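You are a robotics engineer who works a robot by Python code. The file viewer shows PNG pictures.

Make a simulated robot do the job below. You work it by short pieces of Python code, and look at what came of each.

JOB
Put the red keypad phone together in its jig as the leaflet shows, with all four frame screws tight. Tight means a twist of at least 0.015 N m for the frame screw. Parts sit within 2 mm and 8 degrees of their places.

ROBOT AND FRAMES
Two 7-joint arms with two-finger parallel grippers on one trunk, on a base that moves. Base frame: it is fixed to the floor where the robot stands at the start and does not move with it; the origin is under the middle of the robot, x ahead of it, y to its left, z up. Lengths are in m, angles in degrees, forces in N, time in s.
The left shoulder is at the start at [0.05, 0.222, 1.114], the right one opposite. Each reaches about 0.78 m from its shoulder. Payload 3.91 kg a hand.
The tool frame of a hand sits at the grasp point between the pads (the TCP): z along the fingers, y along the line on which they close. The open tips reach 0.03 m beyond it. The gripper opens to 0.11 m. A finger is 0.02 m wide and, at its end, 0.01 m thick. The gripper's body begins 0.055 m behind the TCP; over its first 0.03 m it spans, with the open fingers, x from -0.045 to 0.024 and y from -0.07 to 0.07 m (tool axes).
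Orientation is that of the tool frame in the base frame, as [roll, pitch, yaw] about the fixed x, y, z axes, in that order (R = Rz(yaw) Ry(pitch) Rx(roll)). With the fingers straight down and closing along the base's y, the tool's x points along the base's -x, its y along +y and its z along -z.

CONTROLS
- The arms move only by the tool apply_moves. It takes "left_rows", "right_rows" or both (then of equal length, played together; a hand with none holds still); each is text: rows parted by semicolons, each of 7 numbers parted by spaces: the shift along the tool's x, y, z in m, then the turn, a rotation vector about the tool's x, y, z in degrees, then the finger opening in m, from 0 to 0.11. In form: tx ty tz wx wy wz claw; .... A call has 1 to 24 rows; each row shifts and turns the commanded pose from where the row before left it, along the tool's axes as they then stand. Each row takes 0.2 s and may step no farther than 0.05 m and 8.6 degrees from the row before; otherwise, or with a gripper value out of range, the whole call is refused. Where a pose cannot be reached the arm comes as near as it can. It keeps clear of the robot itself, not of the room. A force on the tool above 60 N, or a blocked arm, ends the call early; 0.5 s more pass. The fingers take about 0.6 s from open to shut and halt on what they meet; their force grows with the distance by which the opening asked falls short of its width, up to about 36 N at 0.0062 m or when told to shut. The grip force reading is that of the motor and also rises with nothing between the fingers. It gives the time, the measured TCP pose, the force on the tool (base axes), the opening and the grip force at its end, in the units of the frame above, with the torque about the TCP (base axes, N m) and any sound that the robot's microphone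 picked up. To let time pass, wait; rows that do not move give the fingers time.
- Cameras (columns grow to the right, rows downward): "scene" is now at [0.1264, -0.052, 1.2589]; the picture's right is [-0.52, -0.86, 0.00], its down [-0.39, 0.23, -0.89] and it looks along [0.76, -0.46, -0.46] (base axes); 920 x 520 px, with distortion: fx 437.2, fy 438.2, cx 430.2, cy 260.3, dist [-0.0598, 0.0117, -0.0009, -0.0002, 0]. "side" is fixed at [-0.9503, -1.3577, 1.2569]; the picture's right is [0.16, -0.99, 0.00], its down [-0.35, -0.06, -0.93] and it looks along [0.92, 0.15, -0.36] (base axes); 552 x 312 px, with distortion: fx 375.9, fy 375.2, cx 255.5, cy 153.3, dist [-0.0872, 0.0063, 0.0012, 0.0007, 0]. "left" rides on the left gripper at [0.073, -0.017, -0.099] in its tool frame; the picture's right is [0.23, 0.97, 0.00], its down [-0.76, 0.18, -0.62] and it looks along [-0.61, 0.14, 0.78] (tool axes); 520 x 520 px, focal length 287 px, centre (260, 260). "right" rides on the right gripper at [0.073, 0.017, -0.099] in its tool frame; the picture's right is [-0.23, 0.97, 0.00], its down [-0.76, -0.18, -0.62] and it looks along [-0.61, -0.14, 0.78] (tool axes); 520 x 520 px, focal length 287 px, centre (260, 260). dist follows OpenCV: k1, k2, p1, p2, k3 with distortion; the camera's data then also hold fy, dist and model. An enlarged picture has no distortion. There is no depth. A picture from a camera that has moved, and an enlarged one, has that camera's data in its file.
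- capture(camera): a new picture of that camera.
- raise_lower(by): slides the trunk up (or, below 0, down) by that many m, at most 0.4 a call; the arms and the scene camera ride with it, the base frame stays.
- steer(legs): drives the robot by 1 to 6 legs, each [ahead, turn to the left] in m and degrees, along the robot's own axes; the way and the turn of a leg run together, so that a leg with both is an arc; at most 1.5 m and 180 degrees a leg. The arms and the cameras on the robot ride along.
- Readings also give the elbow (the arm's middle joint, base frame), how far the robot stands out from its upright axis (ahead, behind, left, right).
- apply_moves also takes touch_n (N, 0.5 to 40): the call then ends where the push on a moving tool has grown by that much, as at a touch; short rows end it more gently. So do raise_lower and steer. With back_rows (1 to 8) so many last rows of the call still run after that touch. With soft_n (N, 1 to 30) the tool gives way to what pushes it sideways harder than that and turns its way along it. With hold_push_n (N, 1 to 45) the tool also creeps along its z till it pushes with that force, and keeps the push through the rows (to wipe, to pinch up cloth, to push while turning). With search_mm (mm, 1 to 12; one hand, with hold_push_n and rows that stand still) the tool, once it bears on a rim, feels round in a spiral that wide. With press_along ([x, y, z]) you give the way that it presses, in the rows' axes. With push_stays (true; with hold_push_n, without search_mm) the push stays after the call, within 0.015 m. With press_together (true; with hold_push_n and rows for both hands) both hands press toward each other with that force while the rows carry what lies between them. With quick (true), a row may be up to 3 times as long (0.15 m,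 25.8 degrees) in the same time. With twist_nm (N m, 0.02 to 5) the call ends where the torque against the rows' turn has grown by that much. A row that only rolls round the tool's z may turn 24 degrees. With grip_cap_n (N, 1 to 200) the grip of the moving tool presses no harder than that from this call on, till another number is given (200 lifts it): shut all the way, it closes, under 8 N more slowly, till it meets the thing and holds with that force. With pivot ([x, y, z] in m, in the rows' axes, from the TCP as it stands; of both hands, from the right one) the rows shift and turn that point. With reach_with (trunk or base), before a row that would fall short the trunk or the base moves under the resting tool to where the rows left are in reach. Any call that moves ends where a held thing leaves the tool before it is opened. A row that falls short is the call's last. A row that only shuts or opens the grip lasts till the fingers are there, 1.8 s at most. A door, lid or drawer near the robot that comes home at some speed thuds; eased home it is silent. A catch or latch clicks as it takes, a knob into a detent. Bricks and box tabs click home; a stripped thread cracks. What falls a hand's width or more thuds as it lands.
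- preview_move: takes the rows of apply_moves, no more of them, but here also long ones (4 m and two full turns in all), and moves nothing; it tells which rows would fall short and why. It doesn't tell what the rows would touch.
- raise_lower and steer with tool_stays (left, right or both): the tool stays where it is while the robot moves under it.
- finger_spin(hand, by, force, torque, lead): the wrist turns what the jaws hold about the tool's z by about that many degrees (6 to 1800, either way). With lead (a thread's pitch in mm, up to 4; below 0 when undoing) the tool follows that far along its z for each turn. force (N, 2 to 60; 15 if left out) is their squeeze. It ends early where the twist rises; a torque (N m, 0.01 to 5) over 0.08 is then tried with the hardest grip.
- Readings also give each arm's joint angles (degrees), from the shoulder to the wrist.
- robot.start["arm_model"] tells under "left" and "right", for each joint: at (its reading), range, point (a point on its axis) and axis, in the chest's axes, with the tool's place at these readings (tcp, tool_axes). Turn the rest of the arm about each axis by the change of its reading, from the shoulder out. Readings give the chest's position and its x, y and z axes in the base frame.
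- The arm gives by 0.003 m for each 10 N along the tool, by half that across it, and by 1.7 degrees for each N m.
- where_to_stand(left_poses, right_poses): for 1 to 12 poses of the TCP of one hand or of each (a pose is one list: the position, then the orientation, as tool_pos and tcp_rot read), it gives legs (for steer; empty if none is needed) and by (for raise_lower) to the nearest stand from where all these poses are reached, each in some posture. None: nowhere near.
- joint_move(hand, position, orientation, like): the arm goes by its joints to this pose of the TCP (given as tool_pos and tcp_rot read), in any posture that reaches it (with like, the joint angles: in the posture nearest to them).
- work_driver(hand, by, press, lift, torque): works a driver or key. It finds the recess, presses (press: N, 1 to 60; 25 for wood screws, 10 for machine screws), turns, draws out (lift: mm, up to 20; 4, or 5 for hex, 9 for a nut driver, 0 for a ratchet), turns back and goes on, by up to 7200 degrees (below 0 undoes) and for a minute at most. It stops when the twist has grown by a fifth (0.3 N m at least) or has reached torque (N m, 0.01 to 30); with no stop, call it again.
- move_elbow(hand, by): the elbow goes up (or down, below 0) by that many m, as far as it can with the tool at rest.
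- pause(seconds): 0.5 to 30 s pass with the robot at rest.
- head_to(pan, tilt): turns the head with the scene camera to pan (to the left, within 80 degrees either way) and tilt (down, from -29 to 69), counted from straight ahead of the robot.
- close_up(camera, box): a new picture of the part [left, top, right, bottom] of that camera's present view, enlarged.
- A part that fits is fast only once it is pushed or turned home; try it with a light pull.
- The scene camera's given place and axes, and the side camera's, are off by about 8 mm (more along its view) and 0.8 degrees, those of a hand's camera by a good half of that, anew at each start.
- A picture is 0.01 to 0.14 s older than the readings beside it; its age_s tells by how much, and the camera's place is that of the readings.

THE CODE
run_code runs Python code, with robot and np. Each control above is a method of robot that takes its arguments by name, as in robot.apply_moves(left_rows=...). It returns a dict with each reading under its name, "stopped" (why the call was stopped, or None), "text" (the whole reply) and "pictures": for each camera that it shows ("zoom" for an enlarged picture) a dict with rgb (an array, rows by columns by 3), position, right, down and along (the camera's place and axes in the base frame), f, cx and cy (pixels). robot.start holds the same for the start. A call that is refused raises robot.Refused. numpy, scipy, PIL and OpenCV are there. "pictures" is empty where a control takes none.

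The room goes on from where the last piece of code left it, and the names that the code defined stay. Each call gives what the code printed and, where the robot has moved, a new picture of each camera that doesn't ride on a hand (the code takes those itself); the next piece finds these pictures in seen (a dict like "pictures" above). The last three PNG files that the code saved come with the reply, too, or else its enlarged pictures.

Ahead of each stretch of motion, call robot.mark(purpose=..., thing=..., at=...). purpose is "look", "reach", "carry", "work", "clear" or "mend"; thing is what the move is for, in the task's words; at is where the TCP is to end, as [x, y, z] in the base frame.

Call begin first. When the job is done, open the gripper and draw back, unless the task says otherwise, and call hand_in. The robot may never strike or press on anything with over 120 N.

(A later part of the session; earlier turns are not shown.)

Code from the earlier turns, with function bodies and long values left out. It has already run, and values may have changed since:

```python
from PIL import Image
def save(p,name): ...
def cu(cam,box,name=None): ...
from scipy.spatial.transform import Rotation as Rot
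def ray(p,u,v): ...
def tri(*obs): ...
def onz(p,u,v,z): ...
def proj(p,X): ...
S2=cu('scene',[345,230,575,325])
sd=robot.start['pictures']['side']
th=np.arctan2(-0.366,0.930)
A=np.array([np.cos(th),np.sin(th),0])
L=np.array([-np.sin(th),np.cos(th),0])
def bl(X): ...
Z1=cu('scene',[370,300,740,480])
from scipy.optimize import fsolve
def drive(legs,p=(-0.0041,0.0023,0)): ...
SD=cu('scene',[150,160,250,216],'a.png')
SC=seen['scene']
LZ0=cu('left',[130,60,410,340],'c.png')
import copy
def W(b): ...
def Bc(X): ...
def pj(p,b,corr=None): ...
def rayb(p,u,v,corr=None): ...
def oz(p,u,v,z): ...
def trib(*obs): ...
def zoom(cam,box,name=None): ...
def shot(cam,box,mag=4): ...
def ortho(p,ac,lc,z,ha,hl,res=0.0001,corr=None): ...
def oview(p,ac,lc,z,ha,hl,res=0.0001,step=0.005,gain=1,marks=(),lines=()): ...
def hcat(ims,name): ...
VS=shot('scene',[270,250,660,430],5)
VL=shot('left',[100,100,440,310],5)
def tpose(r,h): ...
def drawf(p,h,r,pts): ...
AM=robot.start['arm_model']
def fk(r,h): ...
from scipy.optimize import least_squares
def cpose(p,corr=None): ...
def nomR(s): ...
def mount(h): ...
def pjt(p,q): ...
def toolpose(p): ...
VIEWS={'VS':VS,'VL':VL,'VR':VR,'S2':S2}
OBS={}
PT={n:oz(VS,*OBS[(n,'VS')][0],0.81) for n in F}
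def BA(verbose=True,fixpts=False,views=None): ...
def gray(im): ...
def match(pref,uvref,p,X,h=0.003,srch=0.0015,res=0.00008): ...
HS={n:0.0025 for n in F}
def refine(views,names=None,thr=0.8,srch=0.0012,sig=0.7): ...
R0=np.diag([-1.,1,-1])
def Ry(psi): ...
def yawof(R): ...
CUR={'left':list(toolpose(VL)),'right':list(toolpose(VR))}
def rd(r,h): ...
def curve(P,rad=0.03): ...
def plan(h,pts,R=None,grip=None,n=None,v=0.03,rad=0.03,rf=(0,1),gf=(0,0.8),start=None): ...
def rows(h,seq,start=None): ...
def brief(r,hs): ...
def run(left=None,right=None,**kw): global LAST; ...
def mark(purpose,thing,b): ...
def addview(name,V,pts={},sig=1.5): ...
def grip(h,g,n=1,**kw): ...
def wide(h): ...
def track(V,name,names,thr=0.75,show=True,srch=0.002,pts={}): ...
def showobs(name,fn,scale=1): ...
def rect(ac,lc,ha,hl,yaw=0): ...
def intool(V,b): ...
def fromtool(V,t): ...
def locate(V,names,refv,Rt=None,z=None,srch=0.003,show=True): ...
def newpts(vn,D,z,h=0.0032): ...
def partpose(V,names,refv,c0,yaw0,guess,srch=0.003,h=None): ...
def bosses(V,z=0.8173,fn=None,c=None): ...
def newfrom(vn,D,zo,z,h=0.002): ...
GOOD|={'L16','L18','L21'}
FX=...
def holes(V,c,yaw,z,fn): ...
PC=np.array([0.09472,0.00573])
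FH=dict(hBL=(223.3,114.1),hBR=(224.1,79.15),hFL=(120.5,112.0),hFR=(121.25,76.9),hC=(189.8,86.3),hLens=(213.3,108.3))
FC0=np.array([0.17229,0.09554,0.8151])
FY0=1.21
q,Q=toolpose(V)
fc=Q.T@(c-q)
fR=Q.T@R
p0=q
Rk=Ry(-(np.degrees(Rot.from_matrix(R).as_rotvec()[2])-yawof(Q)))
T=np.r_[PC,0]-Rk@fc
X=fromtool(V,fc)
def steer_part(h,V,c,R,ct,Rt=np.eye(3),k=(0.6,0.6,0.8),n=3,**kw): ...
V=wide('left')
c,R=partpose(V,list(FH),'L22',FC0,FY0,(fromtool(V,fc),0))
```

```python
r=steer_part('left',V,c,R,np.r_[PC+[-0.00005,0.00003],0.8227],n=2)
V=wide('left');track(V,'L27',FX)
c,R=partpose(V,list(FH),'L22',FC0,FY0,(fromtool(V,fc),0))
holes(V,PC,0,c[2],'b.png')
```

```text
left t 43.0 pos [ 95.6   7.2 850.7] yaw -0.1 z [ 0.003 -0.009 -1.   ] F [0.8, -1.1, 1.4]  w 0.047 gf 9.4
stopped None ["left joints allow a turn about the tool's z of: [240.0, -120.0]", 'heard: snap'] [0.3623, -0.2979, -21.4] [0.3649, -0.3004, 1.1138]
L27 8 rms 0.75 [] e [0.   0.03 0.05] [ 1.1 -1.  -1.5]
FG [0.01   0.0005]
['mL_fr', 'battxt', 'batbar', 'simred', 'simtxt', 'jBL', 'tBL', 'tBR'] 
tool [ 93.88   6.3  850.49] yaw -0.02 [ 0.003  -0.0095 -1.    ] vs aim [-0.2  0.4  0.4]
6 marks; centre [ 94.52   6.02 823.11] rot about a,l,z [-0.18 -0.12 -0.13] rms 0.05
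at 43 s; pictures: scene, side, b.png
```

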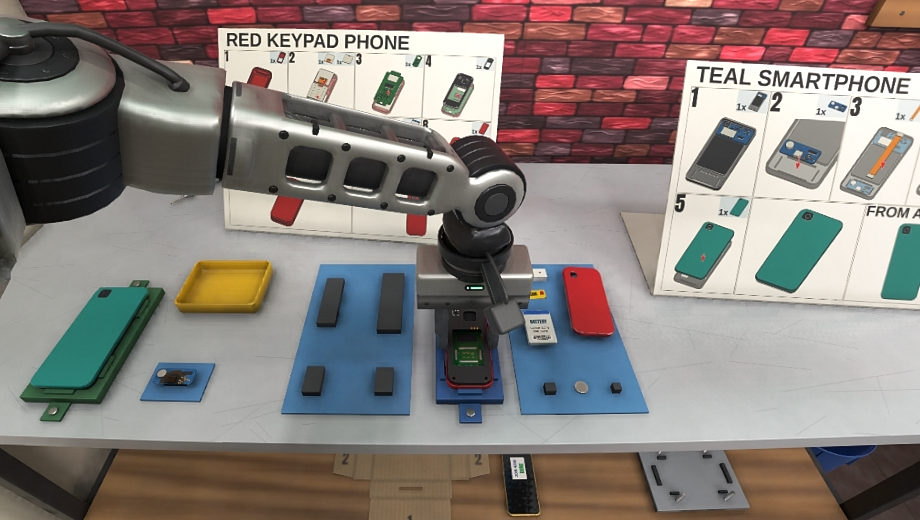

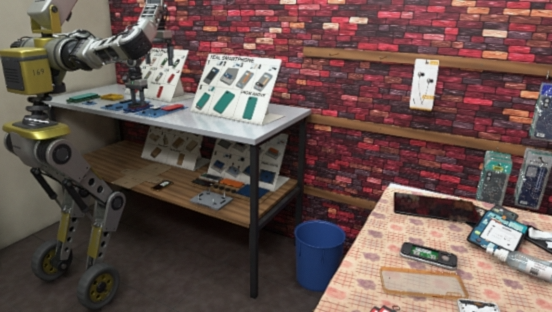

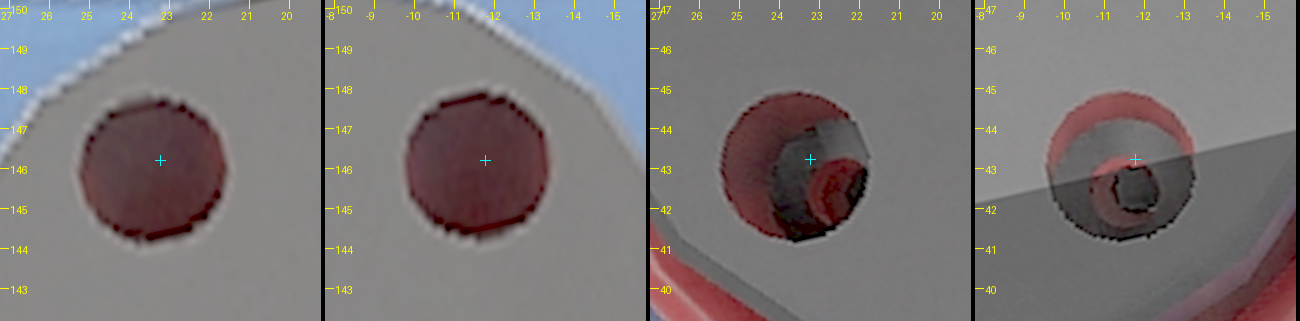

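```python
mark('work','frame',CUR['left'][0])
r=run(left=plan('left',[CUR['left'][0]-[0,0,0.0015]],n=2)+[(CUR['left'][0]-[0,0,0.0015],CUR['left'][1],0.0)]*2)
keep=copy.deepcopy(CUR['left']);CUR['left'][0]=CUR['left'][0]+[0,0,0.0018]
V=wide('left');track(V,'L28',FX);CUR['left']=keep
c,R=partpose(V,list(FH),'L22',FC0,FY0,(fromtool(V,fc),0))
holes(V,PC,0,c[2],'b.png')
```

```text
left t 43.8 pos [ 95.6   7.1 850.6] yaw -0.1 z [ 0.002 -0.009 -1.   ] F [0.3, 0.1, 5.1] [0.01, -0.25, 4.56] w 0.047 gf 9.6
stopped None ["left joints allow a turn about the tool's z of: [240.0, -100.0]"] [0.3623, -0.2979, -21.4] [0.3647, -0.3003, 1.1138]
L28 7 rms 0.31 [] e [0.01 0.02 0.02] [ 1.  -0.8 -1.6]
FG [0.01   0.0005]
['mL_fr', 'battxt', 'batbar', 'simtxt', 'jBL', 'tBL', 'tBR'] 
tool [ 93.93   6.16 850.57] yaw -0.03 [ 0.0019 -0.0081 -1.    ] vs aim [-0.15  0.25  0.18]
6 marks; centre [ 94.57   5.92 823.15] rot about a,l,z [-0.12 -0.02 -0.13] rms 0.1
at 44 s; pictures: scene, side, b.png
```

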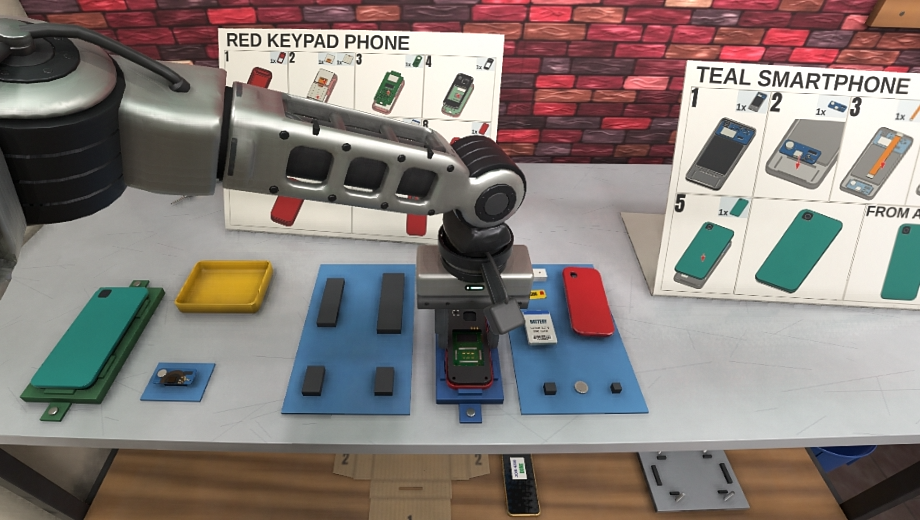

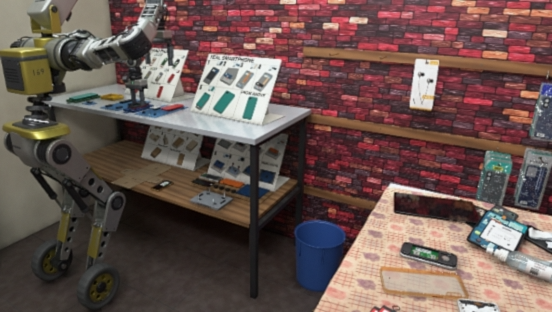

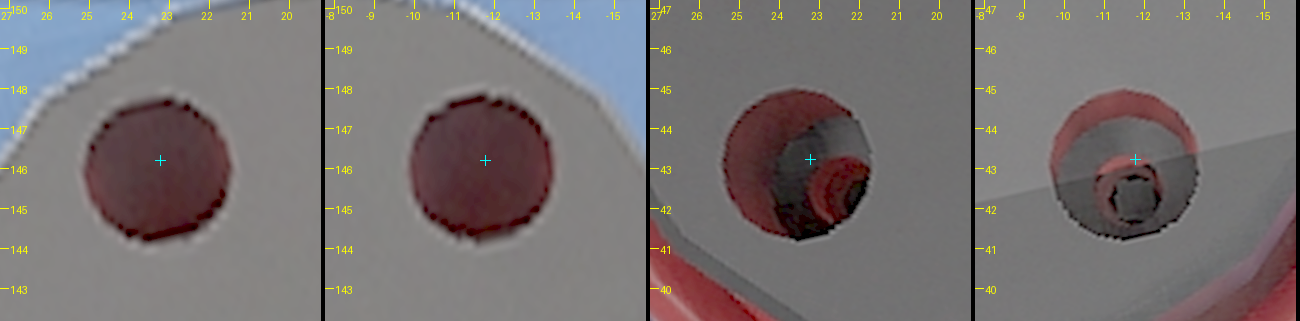

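```python
mark('clear','frame',CUR['left'][0]+[0,0,.03])
r=run(left=[(CUR['left'][0]+[0,0,0.0012],CUR['left'][1],0.06),(CUR['left'][0]+[0,0,0.0018],CUR['left'][1],0.06)])
V=wide('left');track(V,'L29',FX)
c,R=partpose(V,list(FH),'L22',FC0,FY0,(np.r_[PC,0.823],0))
holes(V,PC,0,c[2],'b.png')
SD['cam']='scene';SD['e']=VS['e']
for n,uv in dict(tip=(189,407),cone=(322,339),h0=(402,298),h1=(577,207),neck=(628,183),cap=(655,168)).items():print(n,(oz(SD,*uv,0.8055)*1000).round(1))
oview(SD,0.41,0.42,0.8055,0.075,0.075,0.0002,0.01).save('a.png')
for n,uv in dict(leafBL=(226,229),leafBR=(488,247),wallL=(104,166),wallR=(220,165)).items():
    X=onz(SC,*uv,0.798);print(n,Bc(X),'(uncorrected)')
print(tri((SC,218,30),(sd,139,46)),Bc(tri((SC,218,30),(sd,139,46))[0]))
print(Bc(np.array(r['chest position'])))
```

```text
left t 44.6 pos [ 94.2   5.6 850.9] yaw 0.5 z [ 0.005 -0.005 -1.   ] F [0.7, -0.3, -0.2]  w 0.0602 gf 0.2
stopped None ["left joints allow a turn about the tool's z of: [240.0, -120.0]"] [0.3623, -0.2979, -21.4] [0.365, -0.3004, 1.1138]
L29 7 rms 0.35 [] e [ 0.   -0.04  0.06] [-0.7 -1.   0. ]
FG [0.01   0.0005]
['mL_fr', 'battxt', 'batbar', 'simtxt', 'jBL', 'tBL', 'tBR'] 
tool [ 93.85   5.43 849.85] yaw 0.51 [ 0.0015 -0.0073 -1.    ] vs aim [-0.23 -0.47 -0.54]
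6 marks; centre [ 94.56   6.3  823.23] rot about a,l,z [ 0.04  0.04 -0.36] rms 0.04
tip [389.5 500.9 805.5]
cone [412.6 484.9 805.5]
h0 [427.  474.9 805.5]
h1 [460.5 452.2 805.5]
neck [469.7 444.9 805.5]
cap [475.6 441.4 805.5]
leafBL [0.3386 0.3766 0.798 ] (uncorrected)
leafBR [ 0.2931 -0.0484  0.798 ] (uncorrected)
wallL [0.5496 0.7096 0.798 ] (uncorrected)
wallR [0.5476 0.4635 0.798 ] (uncorrected)
(array([ 1.204 , -0.3101,  1.0713]), [0.005, 0.005]) [0.4302 0.3379 1.0713]
[-0.3541  0.0397  1.1138]
at 45 s; pictures: scene, side, b.png, a.png
```

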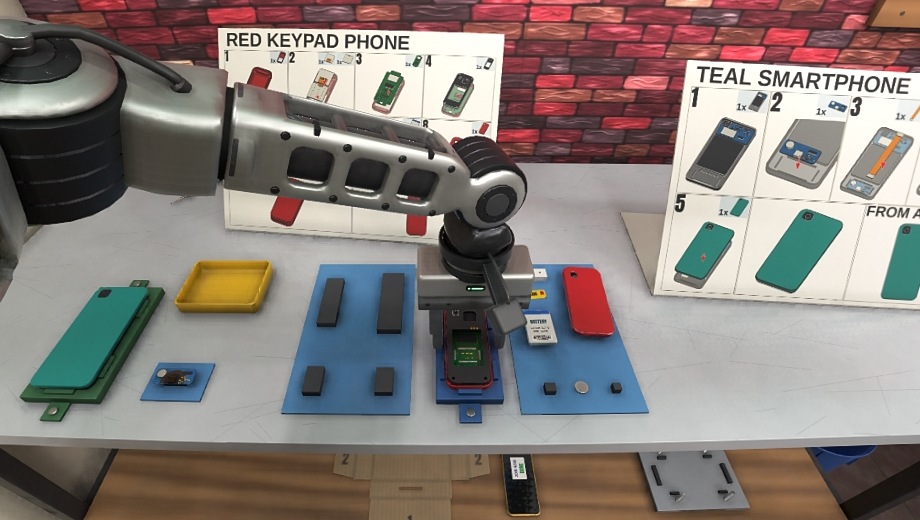

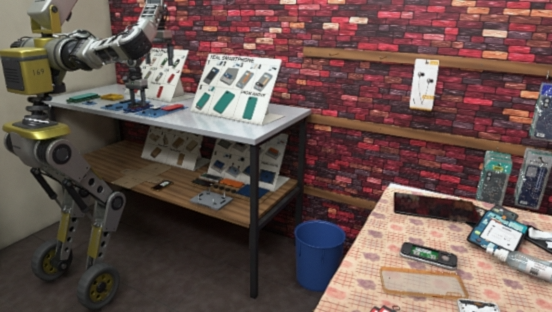

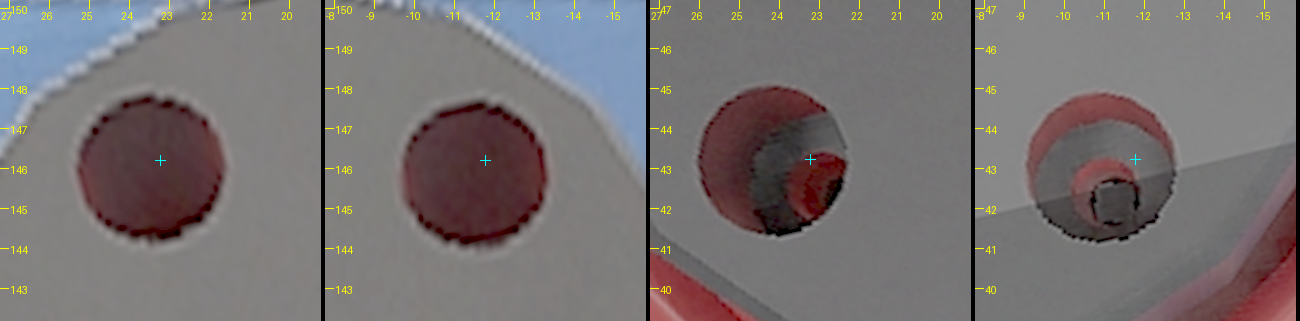

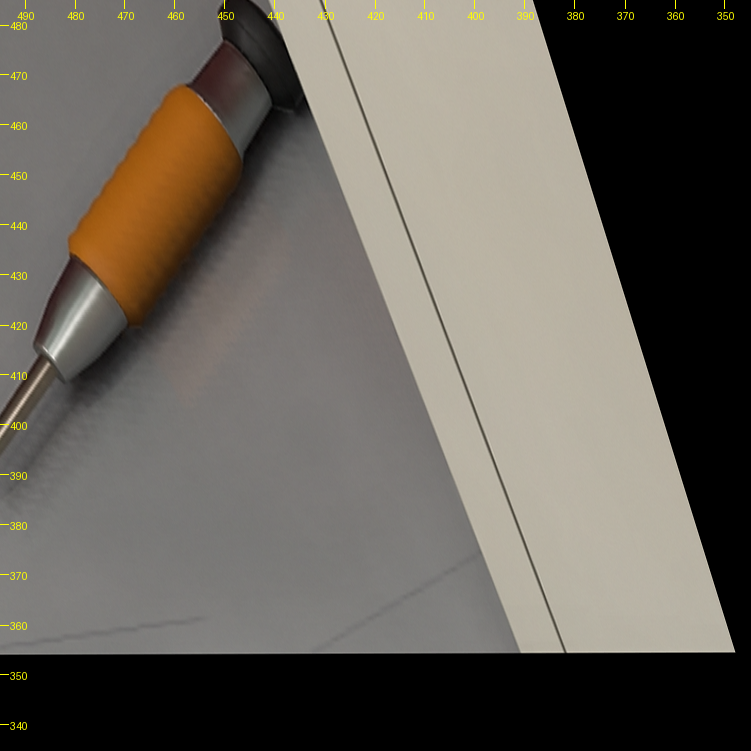

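```python
def fkq(h,q,full=False):
    m=AM[h];q=np.array(q)-np.array(m['at']);R=np.eye(3);t=np.zeros(3);P=[]
    for i in range(7):
        ax=np.array(m['axis'][i]);ax=ax/np.linalg.norm(ax);p=np.array(m['point'][i]);Ri=Rot.from_rotvec(np.radians(q[i])*ax).as_matrix()
        P.append(t+R@p);t=t+R@(p-Ri@p);R=R@Ri
    o=(R@np.array(m['tcp'])+t,R@np.array(m['tool_axes']).T)
    return o+(np.array(P),) if full else o
def ik(h,stand,p,R,q0,w=0.0003):
    "stand=(a,l,z,heading) of the chest in the bench frame"
    C=Rot.from_euler('z',stand[3],degrees=True).as_matrix();pc=C.T@(np.array(p)-np.array(stand[:3]));Rc=C.T@R
    lo,hi=np.array(AM[h]['range']).T;lo=lo+3;hi=hi-3;q0=np.clip(q0,lo+.1,hi-.1)
    def f(q):
        a,B=fkq(h,q);return np.r_[a-pc,Rot.from_matrix(B.T@Rc).as_rotvec()*.2,(q-q0)*w*.05]
    s=least_squares(f,q0,bounds=(lo,hi));P=fkq(h,s.x,True)[2]@C.T+np.array(stand[:3])
    return s.x,np.linalg.norm(s.fun[:6]),P
DTIP=np.array([0.3895,0.5009,0.805]);DU=np.array([0.822,-0.569,0]);DU/=np.linalg.norm(DU)
def Rpick(tau,u=DU):
    t=np.radians(tau);z=u*np.sin(t)+np.array([0,0,-np.cos(t)]);y=np.cross([0,0,1.],u);return np.stack([np.cross(y,z),y,z],1)
ql=np.array(LAST['left_joint angles']);print(ql,LAST['right_joint angles'])
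for stand in [(-.33,.04,1.0,-45),(-.33,.12,1.114,-35),(-.33,.17,1.114,-35),(-.33,.17,1.05,-35),(-.33,.2,1.114,-35),(-.33,.2,1.114,-45),(-.33,.24,1.114,-30),(-.33,.24,1.114,-40)]:
  for tau in (25,35,45):
    R=Rpick(tau);p=DTIP+DU*0.05-R[:,2]*0.027
    q,e,P=ik('left',stand,p,R,ql);print(stand,tau,'err %.4f'%e,q.round(0),'elbow',P[3].round(2),'wrist',P[5].round(2))
```

```text
[  97.5    2.2 -114.7   78.3  103.1  -67.5   72.2] [42.9, 100.4, -9.9, 122.7, 116.2, -112.8, 33.3]
(-0.33, 0.04, 1.0, -45) 25 err 0.0183 [  97.   85. -107.    8.  123.  -76.  -69.] elbow [0.1  0.34 1.  ] wrist [0.34 0.51 1.  ]
(-0.33, 0.04, 1.0, -45) 35 err 0.0114 [  84.   88. -108.    8.  147.  -74.  -75.] elbow [0.09 0.35 0.99] wrist [0.32 0.53 0.98]
(-0.33, 0.04, 1.0, -45) 45 err 0.0070 [ 167.   96. -144.   10.  110.  -75.  -79.] elbow [0.08 0.36 0.98] wrist [0.3  0.55 0.96]
(-0.33, 0.12, 1.114, -35) 25 err 0.0001 [ 68.  67. -90.  16. 130. -63. -61.] elbow [0.09 0.42 1.06] wrist [0.36 0.52 1.  ]
(-0.33, 0.12, 1.114, -35) 35 err 0.0000 [ 62.  76. -91.  31. 144. -51. -65.] elbow [0.07 0.46 1.07] wrist [0.33 0.54 0.98]
(-0.33, 0.12, 1.114, -35) 45 err 0.0000 [  86.   76. -144.   36.   17.   44.   89.] elbow [0.07 0.46 1.09] wrist [0.3  0.56 0.96]
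(-0.33, 0.17, 1.114, -35) 25 err 0.0000 [  76.   73. -101.   39.  125.  -53.  -46.] elbow [0.08 0.5  1.09] wrist [0.36 0.52 1.  ]
(-0.33, 0.17, 1.114, -35) 35 err 0.0000 [  71.   80. -100.   47.  137.  -42.  -53.] elbow [0.06 0.52 1.09] wrist [0.33 0.54 0.98]
(-0.33, 0.17, 1.114, -35) 45 err 0.0000 [ 63.  83. -97.  51. 159. -33. -71.] elbow [0.05 0.53 1.09] wrist [0.3  0.56 0.96]
(-0.33, 0.17, 1.05, -35) 25 err 0.0000 [  92.   78. -106.   45.  116.  -60.  -39.] elbow [0.07 0.51 1.05] wrist [0.36 0.52 1.  ]
(-0.33, 0.17, 1.05, -35) 35 err 0.0000 [  92.   84. -108.   53.  124.  -49.  -43.] elbow [0.05 0.54 1.05] wrist [0.33 0.54 0.98]
(-0.33, 0.17, 1.05, -35) 45 err 0.0000 [  93.   89. -114.   58.  139.  -38.  -55.] elbow [0.03 0.55 1.04] wrist [0.3  0.56 0.96]
(-0.33, 0.2, 1.114, -35) 25 err 0.0000 [  79.   74. -104.   45.  121.  -50.  -38.] elbow [0.08 0.53 1.09] wrist [0.36 0.52 1.  ]
(-0.33, 0.2, 1.114, -35) 35 err 0.0000 [  75.   80. -102.   53.  131.  -38.  -46.] elbow [0.06 0.55 1.09] wrist [0.33 0.54 0.98]
(-0.33, 0.2, 1.114, -35) 45 err 0.0000 [ 66.  83. -98.  57. 152. -29. -64.] elbow [0.05 0.57 1.09] wrist [0.3  0.56 0.96]
(-0.33, 0.2, 1.114, -45) 25 err 0.0000 [  92.   90. -120.   52.  126.  -48.  -41.] elbow [0.09 0.52 1.1 ] wrist [0.36 0.52 1.  ]
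(-0.33, 0.2, 1.114, -45) 35 err 0.0000 [ 110.   97. -136.   58.  130.  -39.  -48.] elbow [0.06 0.54 1.09] wrist [0.33 0.54 0.98]
(-0.33, 0.2, 1.114, -45) 45 err 0.0000 [  57.   96. -102.   61.   -2.   28.   98.] elbow [0.06 0.54 1.12] wrist [0.3  0.56 0.96]
(-0.33, 0.24, 1.114, -30) 25 err 0.0000 [  80.   64. -102.   46.  115.  -50.  -30.] elbow [0.08 0.56 1.09] wrist [0.36 0.52 1.  ]
(-0.33, 0.24, 1.114, -30) 35 err 0.0000 [ 75.  70. -98.  55. 119. -38. -34.] elbow [0.06 0.59 1.08] wrist [0.33 0.54 0.98]
(-0.33, 0.24, 1.114, -30) 45 err 0.0000 [ 64.  74. -87.  60. 128. -27. -44.] elbow [0.04 0.61 1.07] wrist [0.3  0.56 0.96]
(-0.33, 0.24, 1.114, -40) 25 err 0.0000 [  86.   81. -112.   55.  118.  -46.  -30.] elbow [0.09 0.56 1.1 ] wrist [0.36 0.52 1.  ]
(-0.33, 0.24, 1.114, -40) 35 err 0.0000 [  86.   86. -115.   62.  127.  -34.  -38.] elbow [0.07 0.58 1.1 ] wrist [0.33 0.54 0.98]
(-0.33, 0.24, 1.114, -40) 45 err 0.0001 [  87.   90. -121.   66.  151.  -22.  -59.] elbow [0.06 0.59 1.1 ] wrist [0.3  0.56 0.96]
at 45 s; pictures: none, as the robot has not moved
```

```python
LZ0['cam']='left';LZ0['e']=VL['e'];Z1['cam']='scene';Z1['e']=S2['e']
print(trib((LZ0,272,36),(Z1,220,418)),trib((LZ0,381,64),(Z1,70,438)))
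o,d=ray(seen['side'],126,200);ob=Bc(o);db=np.array([d@A,d@L,d[2]])
for l in(-0.16,-0.12,-0.08):print('knee',ob+db*(l-ob[1])/db[1])
qr=np.array(LAST['right_joint angles'])
def hand_over_R(gam,tau,yaw=0):
    g=np.radians(gam);t=np.radians(tau);u=np.array([0,-np.cos(g),np.sin(g)]);w=np.array([0,-np.sin(g),-np.cos(g)])
    z=u*np.sin(t)+w*np.cos(t);y=np.array([1.,0,0]);RL=np.stack([np.cross(y,z),y,z],1)
    x=np.array([-1.,0,0]);RR=np.stack([x,np.cross(-u,x),-u],1);Y=Rot.from_euler('z',yaw,degrees=True).as_matrix()
    return Y@u,Y@RL,Y@RR
for gam in(20,35,50):
 for a0 in (0.03,0.10):
  u,RL,RR=hand_over_R(gam,30);G=np.array([a0,0.17,0.98])
  q,e,P=ik('left',(-.33,.17,1.114,0),G-RL[:,2]*.027,RL,np.array([76,73,-101,39,125,-53,-46.]));print(gam,a0,'L',round(e,4),q.round(0),P[3].round(2),end=' | ')
  q,e,P=ik('right',(-.33,.17,1.114,0),G+u*0.045,RR,qr);print('R',round(e,4),q.round(0),P[3].round(2))
for p in [(0.221,-0.062,0.905),(0.221,-0.104,0.905),(0.043,0.023,0.915),(0.146,0.023,0.915),(0.17,-0.165,0.845),(0.043,-0.12,0.832)]:
    q,e,P=ik('right',(-.33,.17,1.114,0),p,R0,qr);print(p,round(e,4),q.round(0),P[3].round(2))
```

```text
(array([-0.0203,  0.0146,  0.3997]), [1.57, 1.57]) (array([-0.0219,  0.1552,  0.4029]), [0.32, 0.32])
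knee [-0.2013 -0.16    0.4566]
knee [-0.17   -0.12    0.4314]
knee [-0.1387 -0.08    0.4061]
20 0.03 L 0.0 [ 93.  50. -93. 123. 111. -42. -26.] [-0.07  0.61  1.13] | R 0.0 [ 32.  41. -31. 123. 101. -62.  52.] [-0.14 -0.24  0.93]
20 0.1 L 0.0 [ 92.  43. -91. 106. 120. -47. -39.] [-0.05  0.58  1.12] | R 0.0 [ 40.  34. -33. 106. 104. -67.  45.] [-0.1  -0.21  0.93]
35 0.03 L 0.0 [ 81.  55. -88. 123. 124. -31. -47.] [-0.1   0.63  1.09] | R 0.0 [ 45.  38. -35. 124.  93. -75.  67.] [-0.1  -0.23  0.95]
35 0.1 L 0.0 [ 79.  48. -84. 106. 131. -40. -56.] [-0.07  0.6   1.07] | R 0.0 [ 51.  32. -37. 107.  94. -78.  57.] [-0.07 -0.2   0.96]
50 0.03 L 0.0 [ 59.  56. -74. 121. 140. -29. -73.] [-0.12  0.63  1.03] | R 0.0 [ 57.  31. -41. 121.  88. -89.  77.] [-0.05 -0.2   0.98]
50 0.1 L 0.0 [ 62.  48. -72. 104. 144. -39. -76.] [-0.09  0.6   1.02] | R 0.0 [ 61.  27. -43. 105.  88. -90.  66.] [-0.04 -0.18  1.  ]
(0.221, -0.062, 0.905) 0.0 [  69.   31.  -55.   70.   65. -105.   31.] [-0.03 -0.19  1.03]
(0.221, -0.104, 0.905) 0.0 [  68.   35.  -54.   70.   65. -104.   26.] [-0.04 -0.21  1.03]
(0.043, 0.023, 0.915) 0.0 [  60.   39.  -57.  119.   75. -112.   71.] [-0.06 -0.22  1.  ]
(0.146, 0.023, 0.915) 0.0 [  64.   29.  -55.   93.   67. -111.   53.] [-0.03 -0.18  1.01]
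(0.17, -0.165, 0.845) 0.0 [ 54.  47. -49.  81.  65. -99.  23.] [-0.1  -0.26  1.  ]
(0.043, -0.12, 0.832) 0.0 [ 34.  60. -41. 116.  67. -98.  43.] [-0.18 -0.3   0.99]
at 45 s; pictures: none, as the robot has not moved
```

```python
CUR['left']=list(toolpose(V));p0=CUR['left'][0]
mark('reach','screwdriver',DTIP+DU*0.05+[0,0,.027])
Rt=Rpick(30,np.array([1.,0,0]))
seq=plan('left',[p0+[0,0,0.06],np.array([0.06,0.30,0.96])],Rt,0.04,v=0.035,rad=0.04,rf=(0.15,1),gf=(0.2,0.3))
print(robot.preview_move(left_rows=rows('left',seq))['text'])
r=run(left=seq);print(r['left_joint angles'],Bc(np.array(r['left_elbow'])),r['stands out'])
x0=r['robot x, y, heading'];Tg=W(np.array([-0.33,0.175,0]))
f=lambda q:drive([(-0.02,-78),(q[0],0),(-0.01,43),(q[1],0)],x0)[:2]-Tg[:2]
s=fsolve(f,[-.14,.08]);print(s)
```

```text
every row is in reach
left t 48.1 pos [ 61.8 300.8 960.2] yaw -0.4 z [ 0.497 -0.007 -0.868] F [0.2, 1.2, 0.1]  w 0.0412 gf 0.1
stopped None ["left joints allow a turn about the tool's z of: [240.0, -110.0]"] [0.3623, -0.2979, -21.4] [0.365, -0.3004, 1.1136]
[121.3, 69.6, -122.1, 131.8, 68.9, -66.9, 66.1] [-0.1973  0.5359  1.1672] [0.441, 0.293, 0.562, 0.583]
[-0.1771  0.1029]
at 48 s; pictures: scene, side
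```

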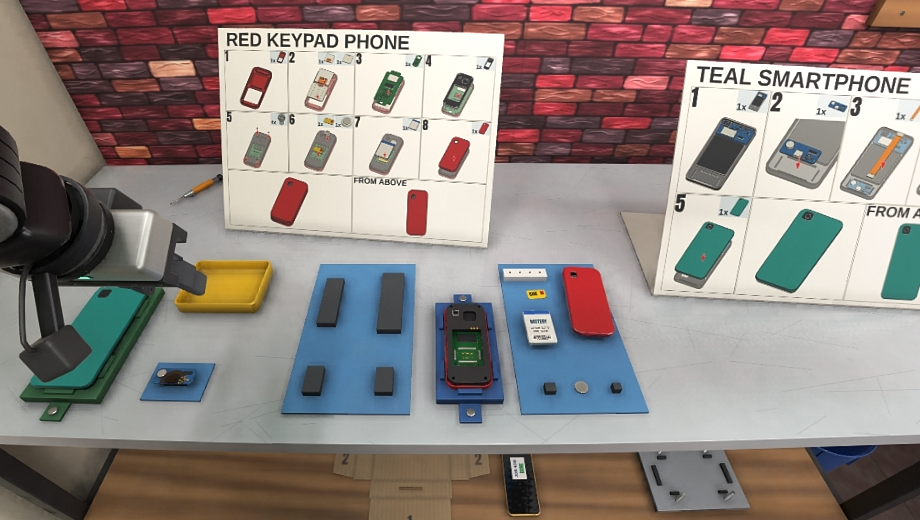

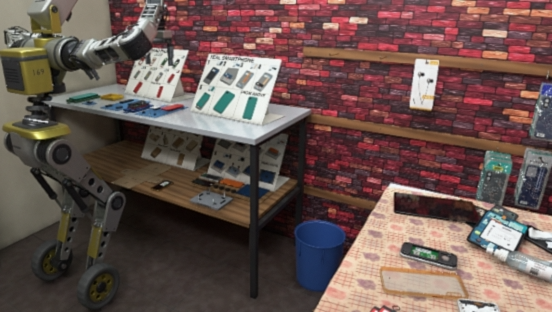

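```python
SH=zoom('scene',[495,262,555,296],'c.png')
f=lambda q:drive([(-0.01,-85),(q[0],0),(0.0,50),(q[1],0)],x0)[:2]-Tg[:2]
s=fsolve(f,[-.14,.08]);print(s)
r=robot.steer(legs=[[-0.01,-85],[float(s[0]),0],[0,50],[float(s[1]),0]]);brief(r,['left','right']);LAST=r
print(Bc(np.array(r['chest position'])),r['robot x, y, heading'][2]+21.48,Bc(np.array(r['left_elbow'])))
```

```text
[-0.1625  0.0594]
left t 56.2 pos [164.1 145.3 959.7] yaw -35.7 z [ 0.4   -0.292 -0.869] F [-0.1, -0.3, -0.3]  w 0.0412 gf 0.1
right t 56.2 pos [-339.6 -292.8 1093.4] yaw -35.3 z [-0. -0. -1.] F [0.8, -0.3, -0.4]  w 0.1103 gf 0.1
stopped None [] [0.4369, -0.1877, -56.7] [0.4382, -0.1852, 1.1128]
[-0.3282  0.1737  1.1128] -35.22 [0.0867 0.4856 1.1655]
at 56 s; pictures: scene, side, c.png
```

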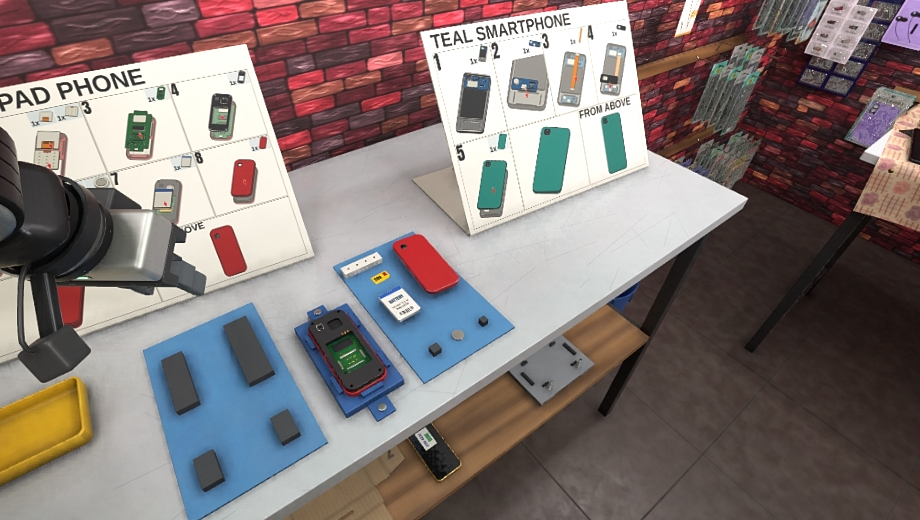

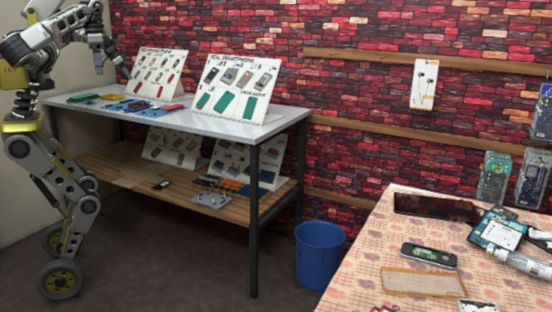

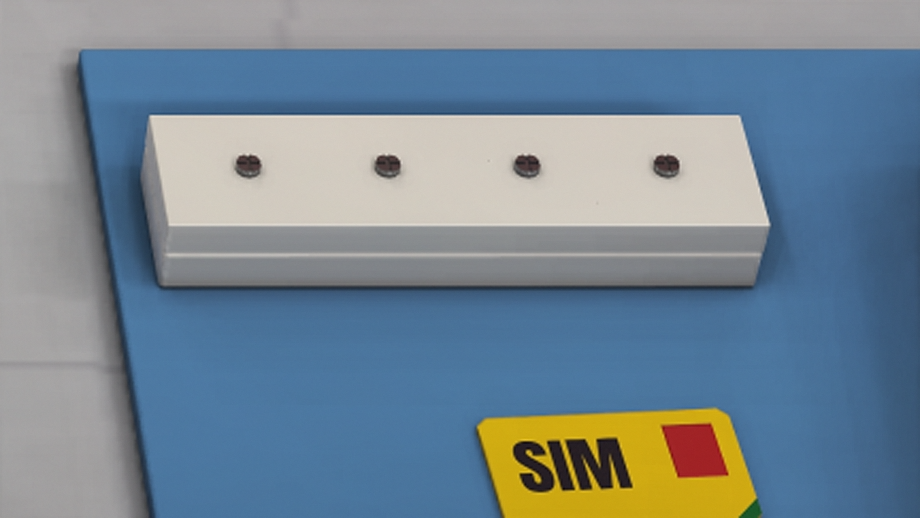

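```python
def standof(r):
    c=Bc(np.array(r['chest position']));return (*c,r['robot x, y, heading'][2]-np.degrees(th))
def simq(h,seq,r=None,show=True):
    r=r or LAST;q=np.array(r[h+'_joint angles']);S=standof(r);out=[]
    for p,R,g in seq:
        q,e,P=ik(h,S,p,R,q,w=0.0003);out.append((q,e,P))
    if show:
        for q,e,P in out[::2]+out[-1:]:print(round(e,4),q.round(0),'elbow',P[3].round(3),'wrist',P[5].round(3))
    return out
CUR['left']=list(rd(LAST,'left'));CUR['right']=list(rd(LAST,'right'))
RP=Rpick(30);G=DTIP+DU*0.05;Tg=G-RP[:,2]*0.027;Tp=Tg-RP[:,2]*0.05
seq=plan('left',[np.array([0.26,0.30,0.96]),np.array([0.315,0.47,0.93]),Tp],RP,v=0.036,rad=0.06)
print(len(seq),robot.preview_move(left_rows=rows('left',seq+[(Tg,RP,0.04)]))['text'])
o=simq('left',seq+[(Tg,RP,0.04)])
print(LAST['left_joint angles'])
```

```text
14 every row is in reach
0.0 [ 122.   74. -122.  131.   70.  -67.   61.] elbow [0.077 0.504 1.156] wrist [0.098 0.217 1.125]
0.0 [ 124.   85. -122.  128.   72.  -67.   46.] elbow [0.046 0.542 1.129] wrist [0.128 0.265 1.125]
0.0 [ 125.   95. -121.  121.   76.  -68.   29.] elbow [0.012 0.57  1.1  ] wrist [0.165 0.327 1.124]
0.0 [ 125.  103. -118.  111.   80.  -69.   10.] elbow [-0.019  0.587  1.076] wrist [0.197 0.4   1.117]
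0.0 [ 126.  108. -117.   99.   84.  -69.   -7.] elbow [-0.038  0.594  1.062] wrist [0.222 0.475 1.103]
0.0 [ 127.  104. -123.   82.   92.  -64.  -21.] elbow [-0.021  0.588  1.071] wrist [0.261 0.528 1.078]
0.0 [ 122.   92. -135.   64.  111.  -52.  -34.] elbow [0.023 0.562 1.104] wrist [0.305 0.544 1.047]
0.0 [  94.   76. -132.   46.  145.  -43.  -52.] elbow [0.077 0.508 1.106] wrist [0.341 0.534 0.993]
0.0 [  94.   76. -132.   46.  145.  -43.  -52.] elbow [0.077 0.508 1.106] wrist [0.341 0.534 0.993]
[121.1, 69.6, -121.8, 131.7, 69.0, -66.9, 66.0]
at 56 s; pictures: scene, side
```

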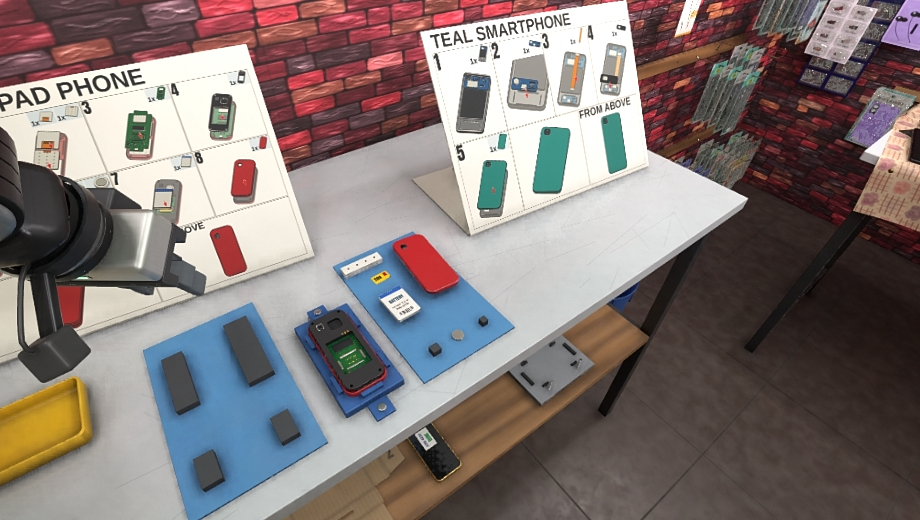

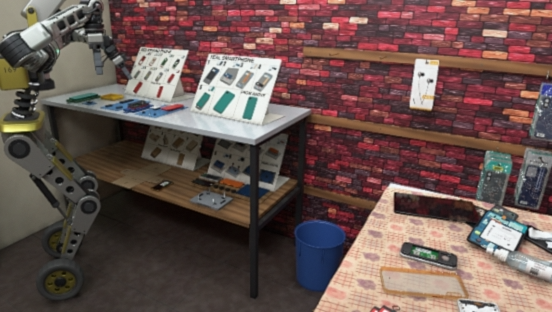

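```python
mark('reach','screwdriver',Tg)
r=run(left=seq+[seq[-1]]);print(r['left_joint angles'],Bc(np.array(r['left_elbow'])))
V=wide('left');V['e']=np.zeros(6);VD1=V;print(toolpose(V))
Image.fromarray(V['rgb'][:,400:1700]).save('a.png')
oview(V,0.435,0.47,0.805,0.06,0.05,0.00012,gain=1.3).save('b.png')
```

```text
left t 60.2 pos [398.6 495.3 872.9] yaw -35.0 z [ 0.407 -0.29  -0.866] F [0.6, -0.3, -0.2]  w 0.0412 gf 0.1
stopped None ["left joints allow a turn about the tool's z of: [130.0, -210.0]"] [0.4371, -0.1879, -56.7] [0.438, -0.1867, 1.1119]
[116.1, 86.1, -136.8, 56.9, 123.4, -49.4, -41.3] [0.0438 0.5488 1.1128]
(array([0.3982, 0.4948, 0.8732]), array([[-0.7132,  0.5697,  0.4085],
       [ 0.4927,  0.8219, -0.2861],
       [-0.4987, -0.0028, -0.8668]]))
at 60 s; pictures: scene, side, a.png, b.png
```

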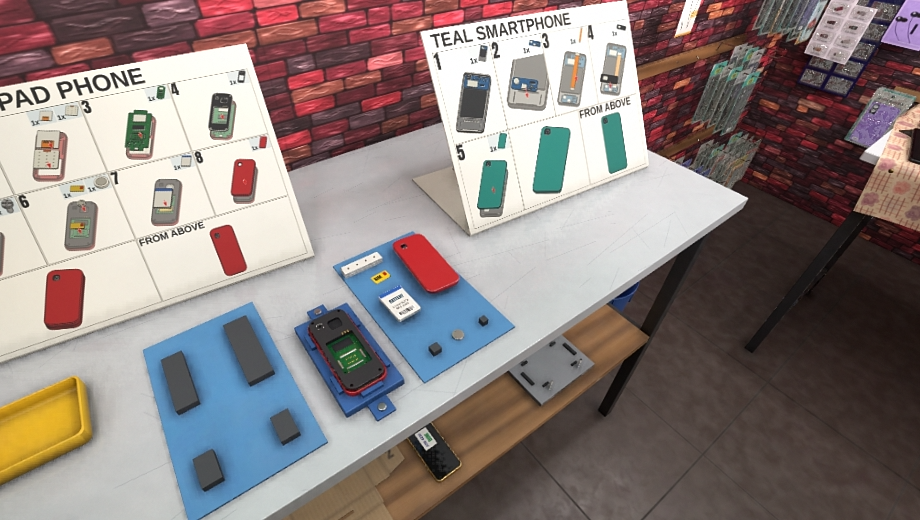

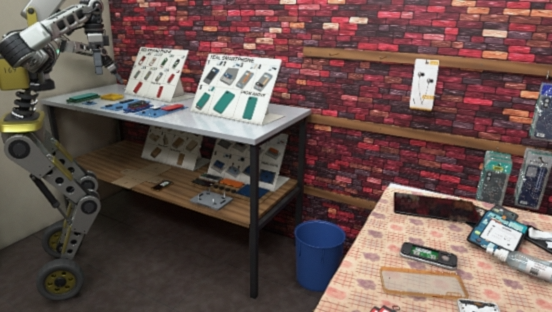

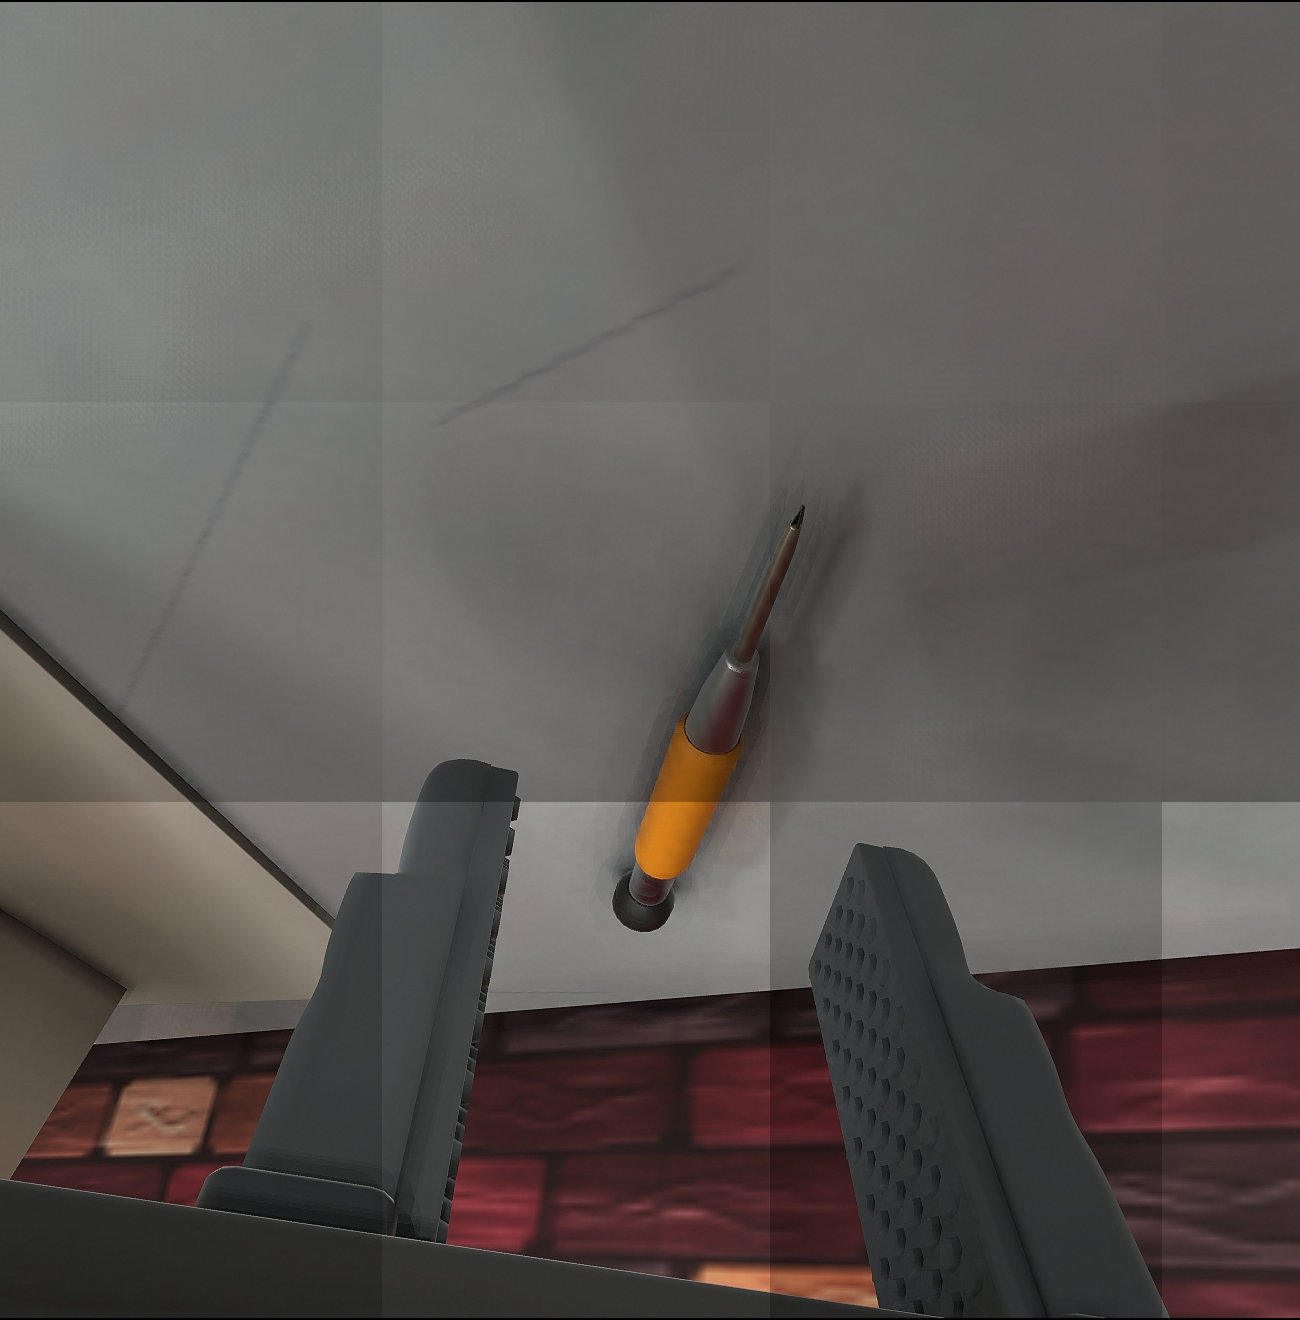

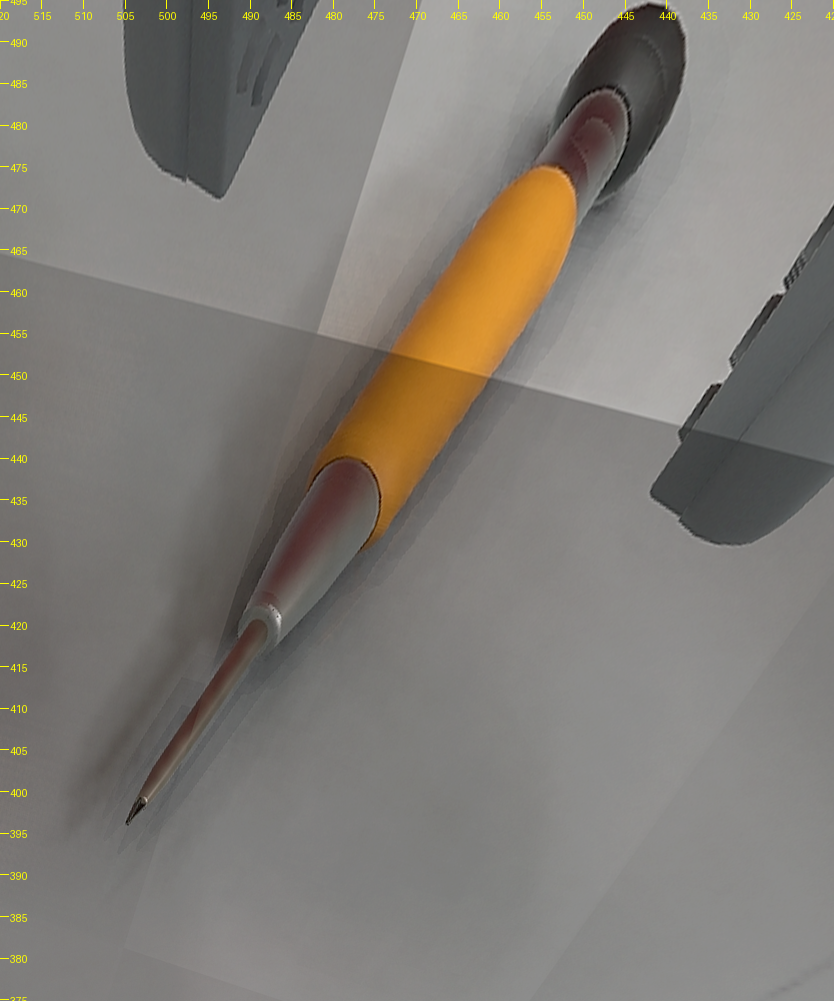

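```python
for n,a,b in (('tip',(1202,506),(189,407)),('cone',(1143,657),(322,339)),('h0',(1113,735),(402,298)),('cap',(1043,902),(648,171))):
    X,e=trib((V,*a),(SD,*b));print(n,(X*1000).round(1),e,(oz(V,*a,0.8033)*1000).round(1),(oz(SD,*b,0.8033)*1000).round(1))
VS2=shot('scene',[140,225,520,520],4)
def trackfree(V,name,names,srch=0.003):
    addview(name,V)
    for s in (srch,0.001):
        for n in names:
            uv=pj(V,PT[n])
            if not(10<uv[0]<V['rgb'].shape[1]-10 and 10<uv[1]<V['rgb'].shape[0]-10):continue
            best=(None,0.75)
            for ref in [v for (m,v) in OBS if m==n and v!=name and v in GOOD]:
                uv,sc=match(VIEWS[ref],OBS[(n,ref)][0],V,PT[n],HS[n],s)
                if sc>best[1]:best=(uv,sc)
            if best[0] is not None:OBS[(n,name)]=(best[0],1.0)
        BA(s<.002,True,[name])
    print([k[0] for k in OBS if k[1]==name])
trackfree(VS2,'VS2',FX+['s1','s2','s3','s4'])
oview(V,0.44,0.47,0.8033,0.06,0.05,0.00012,gain=1.3).save('b.png')
```

```text
tip [396.3 504.7 802.5] [1.64, 1.64] [397.7 504.2 803.3] [392.5 503.2 803.3]
cone [419.8 488.9 802.5] [1.67, 1.67] [421.3 488.4 803.3] [415.8 487.1 803.3]
h0 [434.5 478.8 802.9] [2.08, 2.08] [437.3 477.8 803.3] [430.3 477.  803.3]
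cap [481.7 446.  803.3] [1.98, 1.98] [485.3 444.7 803.3] [477.9 444.4 803.3]
VS2 21 rms 0.65 [] e [ 0.    0.02 -0.02] [-0.1 -0.7  1.2]
FG [0.01   0.0005]
['mL_fr', 'mR_fl', 'battxt', 'batbar', 'simred', 'simtxt', 'jBL', 'jBR', 'tBL', 'tBR', 'tFL', 'tFR', 'mL_bl', 'mL_br', 'mR_bl', 'mR_fr', 'mR_br', 's1', 's2', 's3', 's4']
at 60 s; pictures: b.png
```

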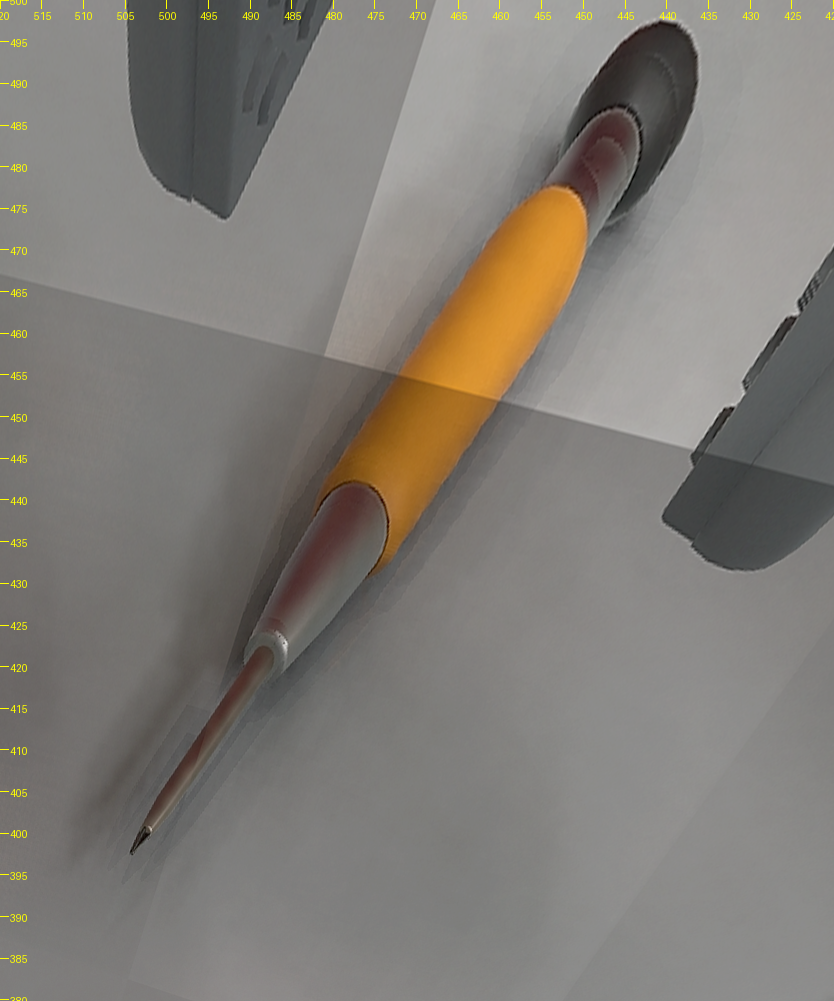

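```python
DTIP=np.array([0.3977,0.5042,0.8033]);DU=np.array([np.cos(np.radians(-33.9)),np.sin(np.radians(-33.9)),0])
RP=Rpick(30,DU);C=DTIP+DU*0.049;C[2]=0.7977
Tg=C-0.01*RP[:,0]-0.031*RP[:,2];print(Tg)
CUR['left']=list(toolpose(V))
mark('reach','screwdriver',Tg)
r=run(left=plan('left',[Tg+[0,0,0.005]],RP,0.028,n=4,gf=(0,0.3)))
r=run(left=plan('left',[Tg-[0,0,0.003]],RP,n=4),touch_n=2)
V=wide('left');V['e']=np.zeros(6);VD2=V;print(toolpose(V))
Image.fromarray(V['rgb'][200:,600:1500]).save('a.png')
```

```text
[0.4327 0.4807 0.8295]
left t 61.5 pos [433.7 481.8 833.4] yaw -34.1 z [ 0.42  -0.282 -0.863] F [0.0, -0.7, -0.3]  w 0.0295 gf 0.1
stopped None ["left joints allow a turn about the tool's z of: [120.0, -230.0]"] [0.437, -0.188, -56.7] [0.439, -0.1865, 1.1092]
left t 62.6 pos [433.3 480.4 831.8] yaw -33.9 z [ 0.422 -0.282 -0.862] F [-0.1, 0.6, 0.1]  w 0.0278 gf 0.1
stopped stopped in row 3 (left hand): the force on the tool changed by as much as was asked; the commanded pose now lies on the row's line, as far along as the tool got ["left joints allow a turn about the tool's z of: [120.0, -230.0]", "stopped in row 3 (left hand): the force on the tool changed by as much as was asked; the commanded pose now lies on the row's line, as far along as the tool got"] [0.4371, -0.188, -56.7] [0.439, -0.1865, 1.106]
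(array([0.4331, 0.4808, 0.8302]), array([[-0.7173,  0.5562,  0.4197],
       [ 0.4809,  0.8311, -0.2793],
       [-0.5041,  0.0015, -0.8636]]))
at 63 s; pictures: scene, side, a.png
```

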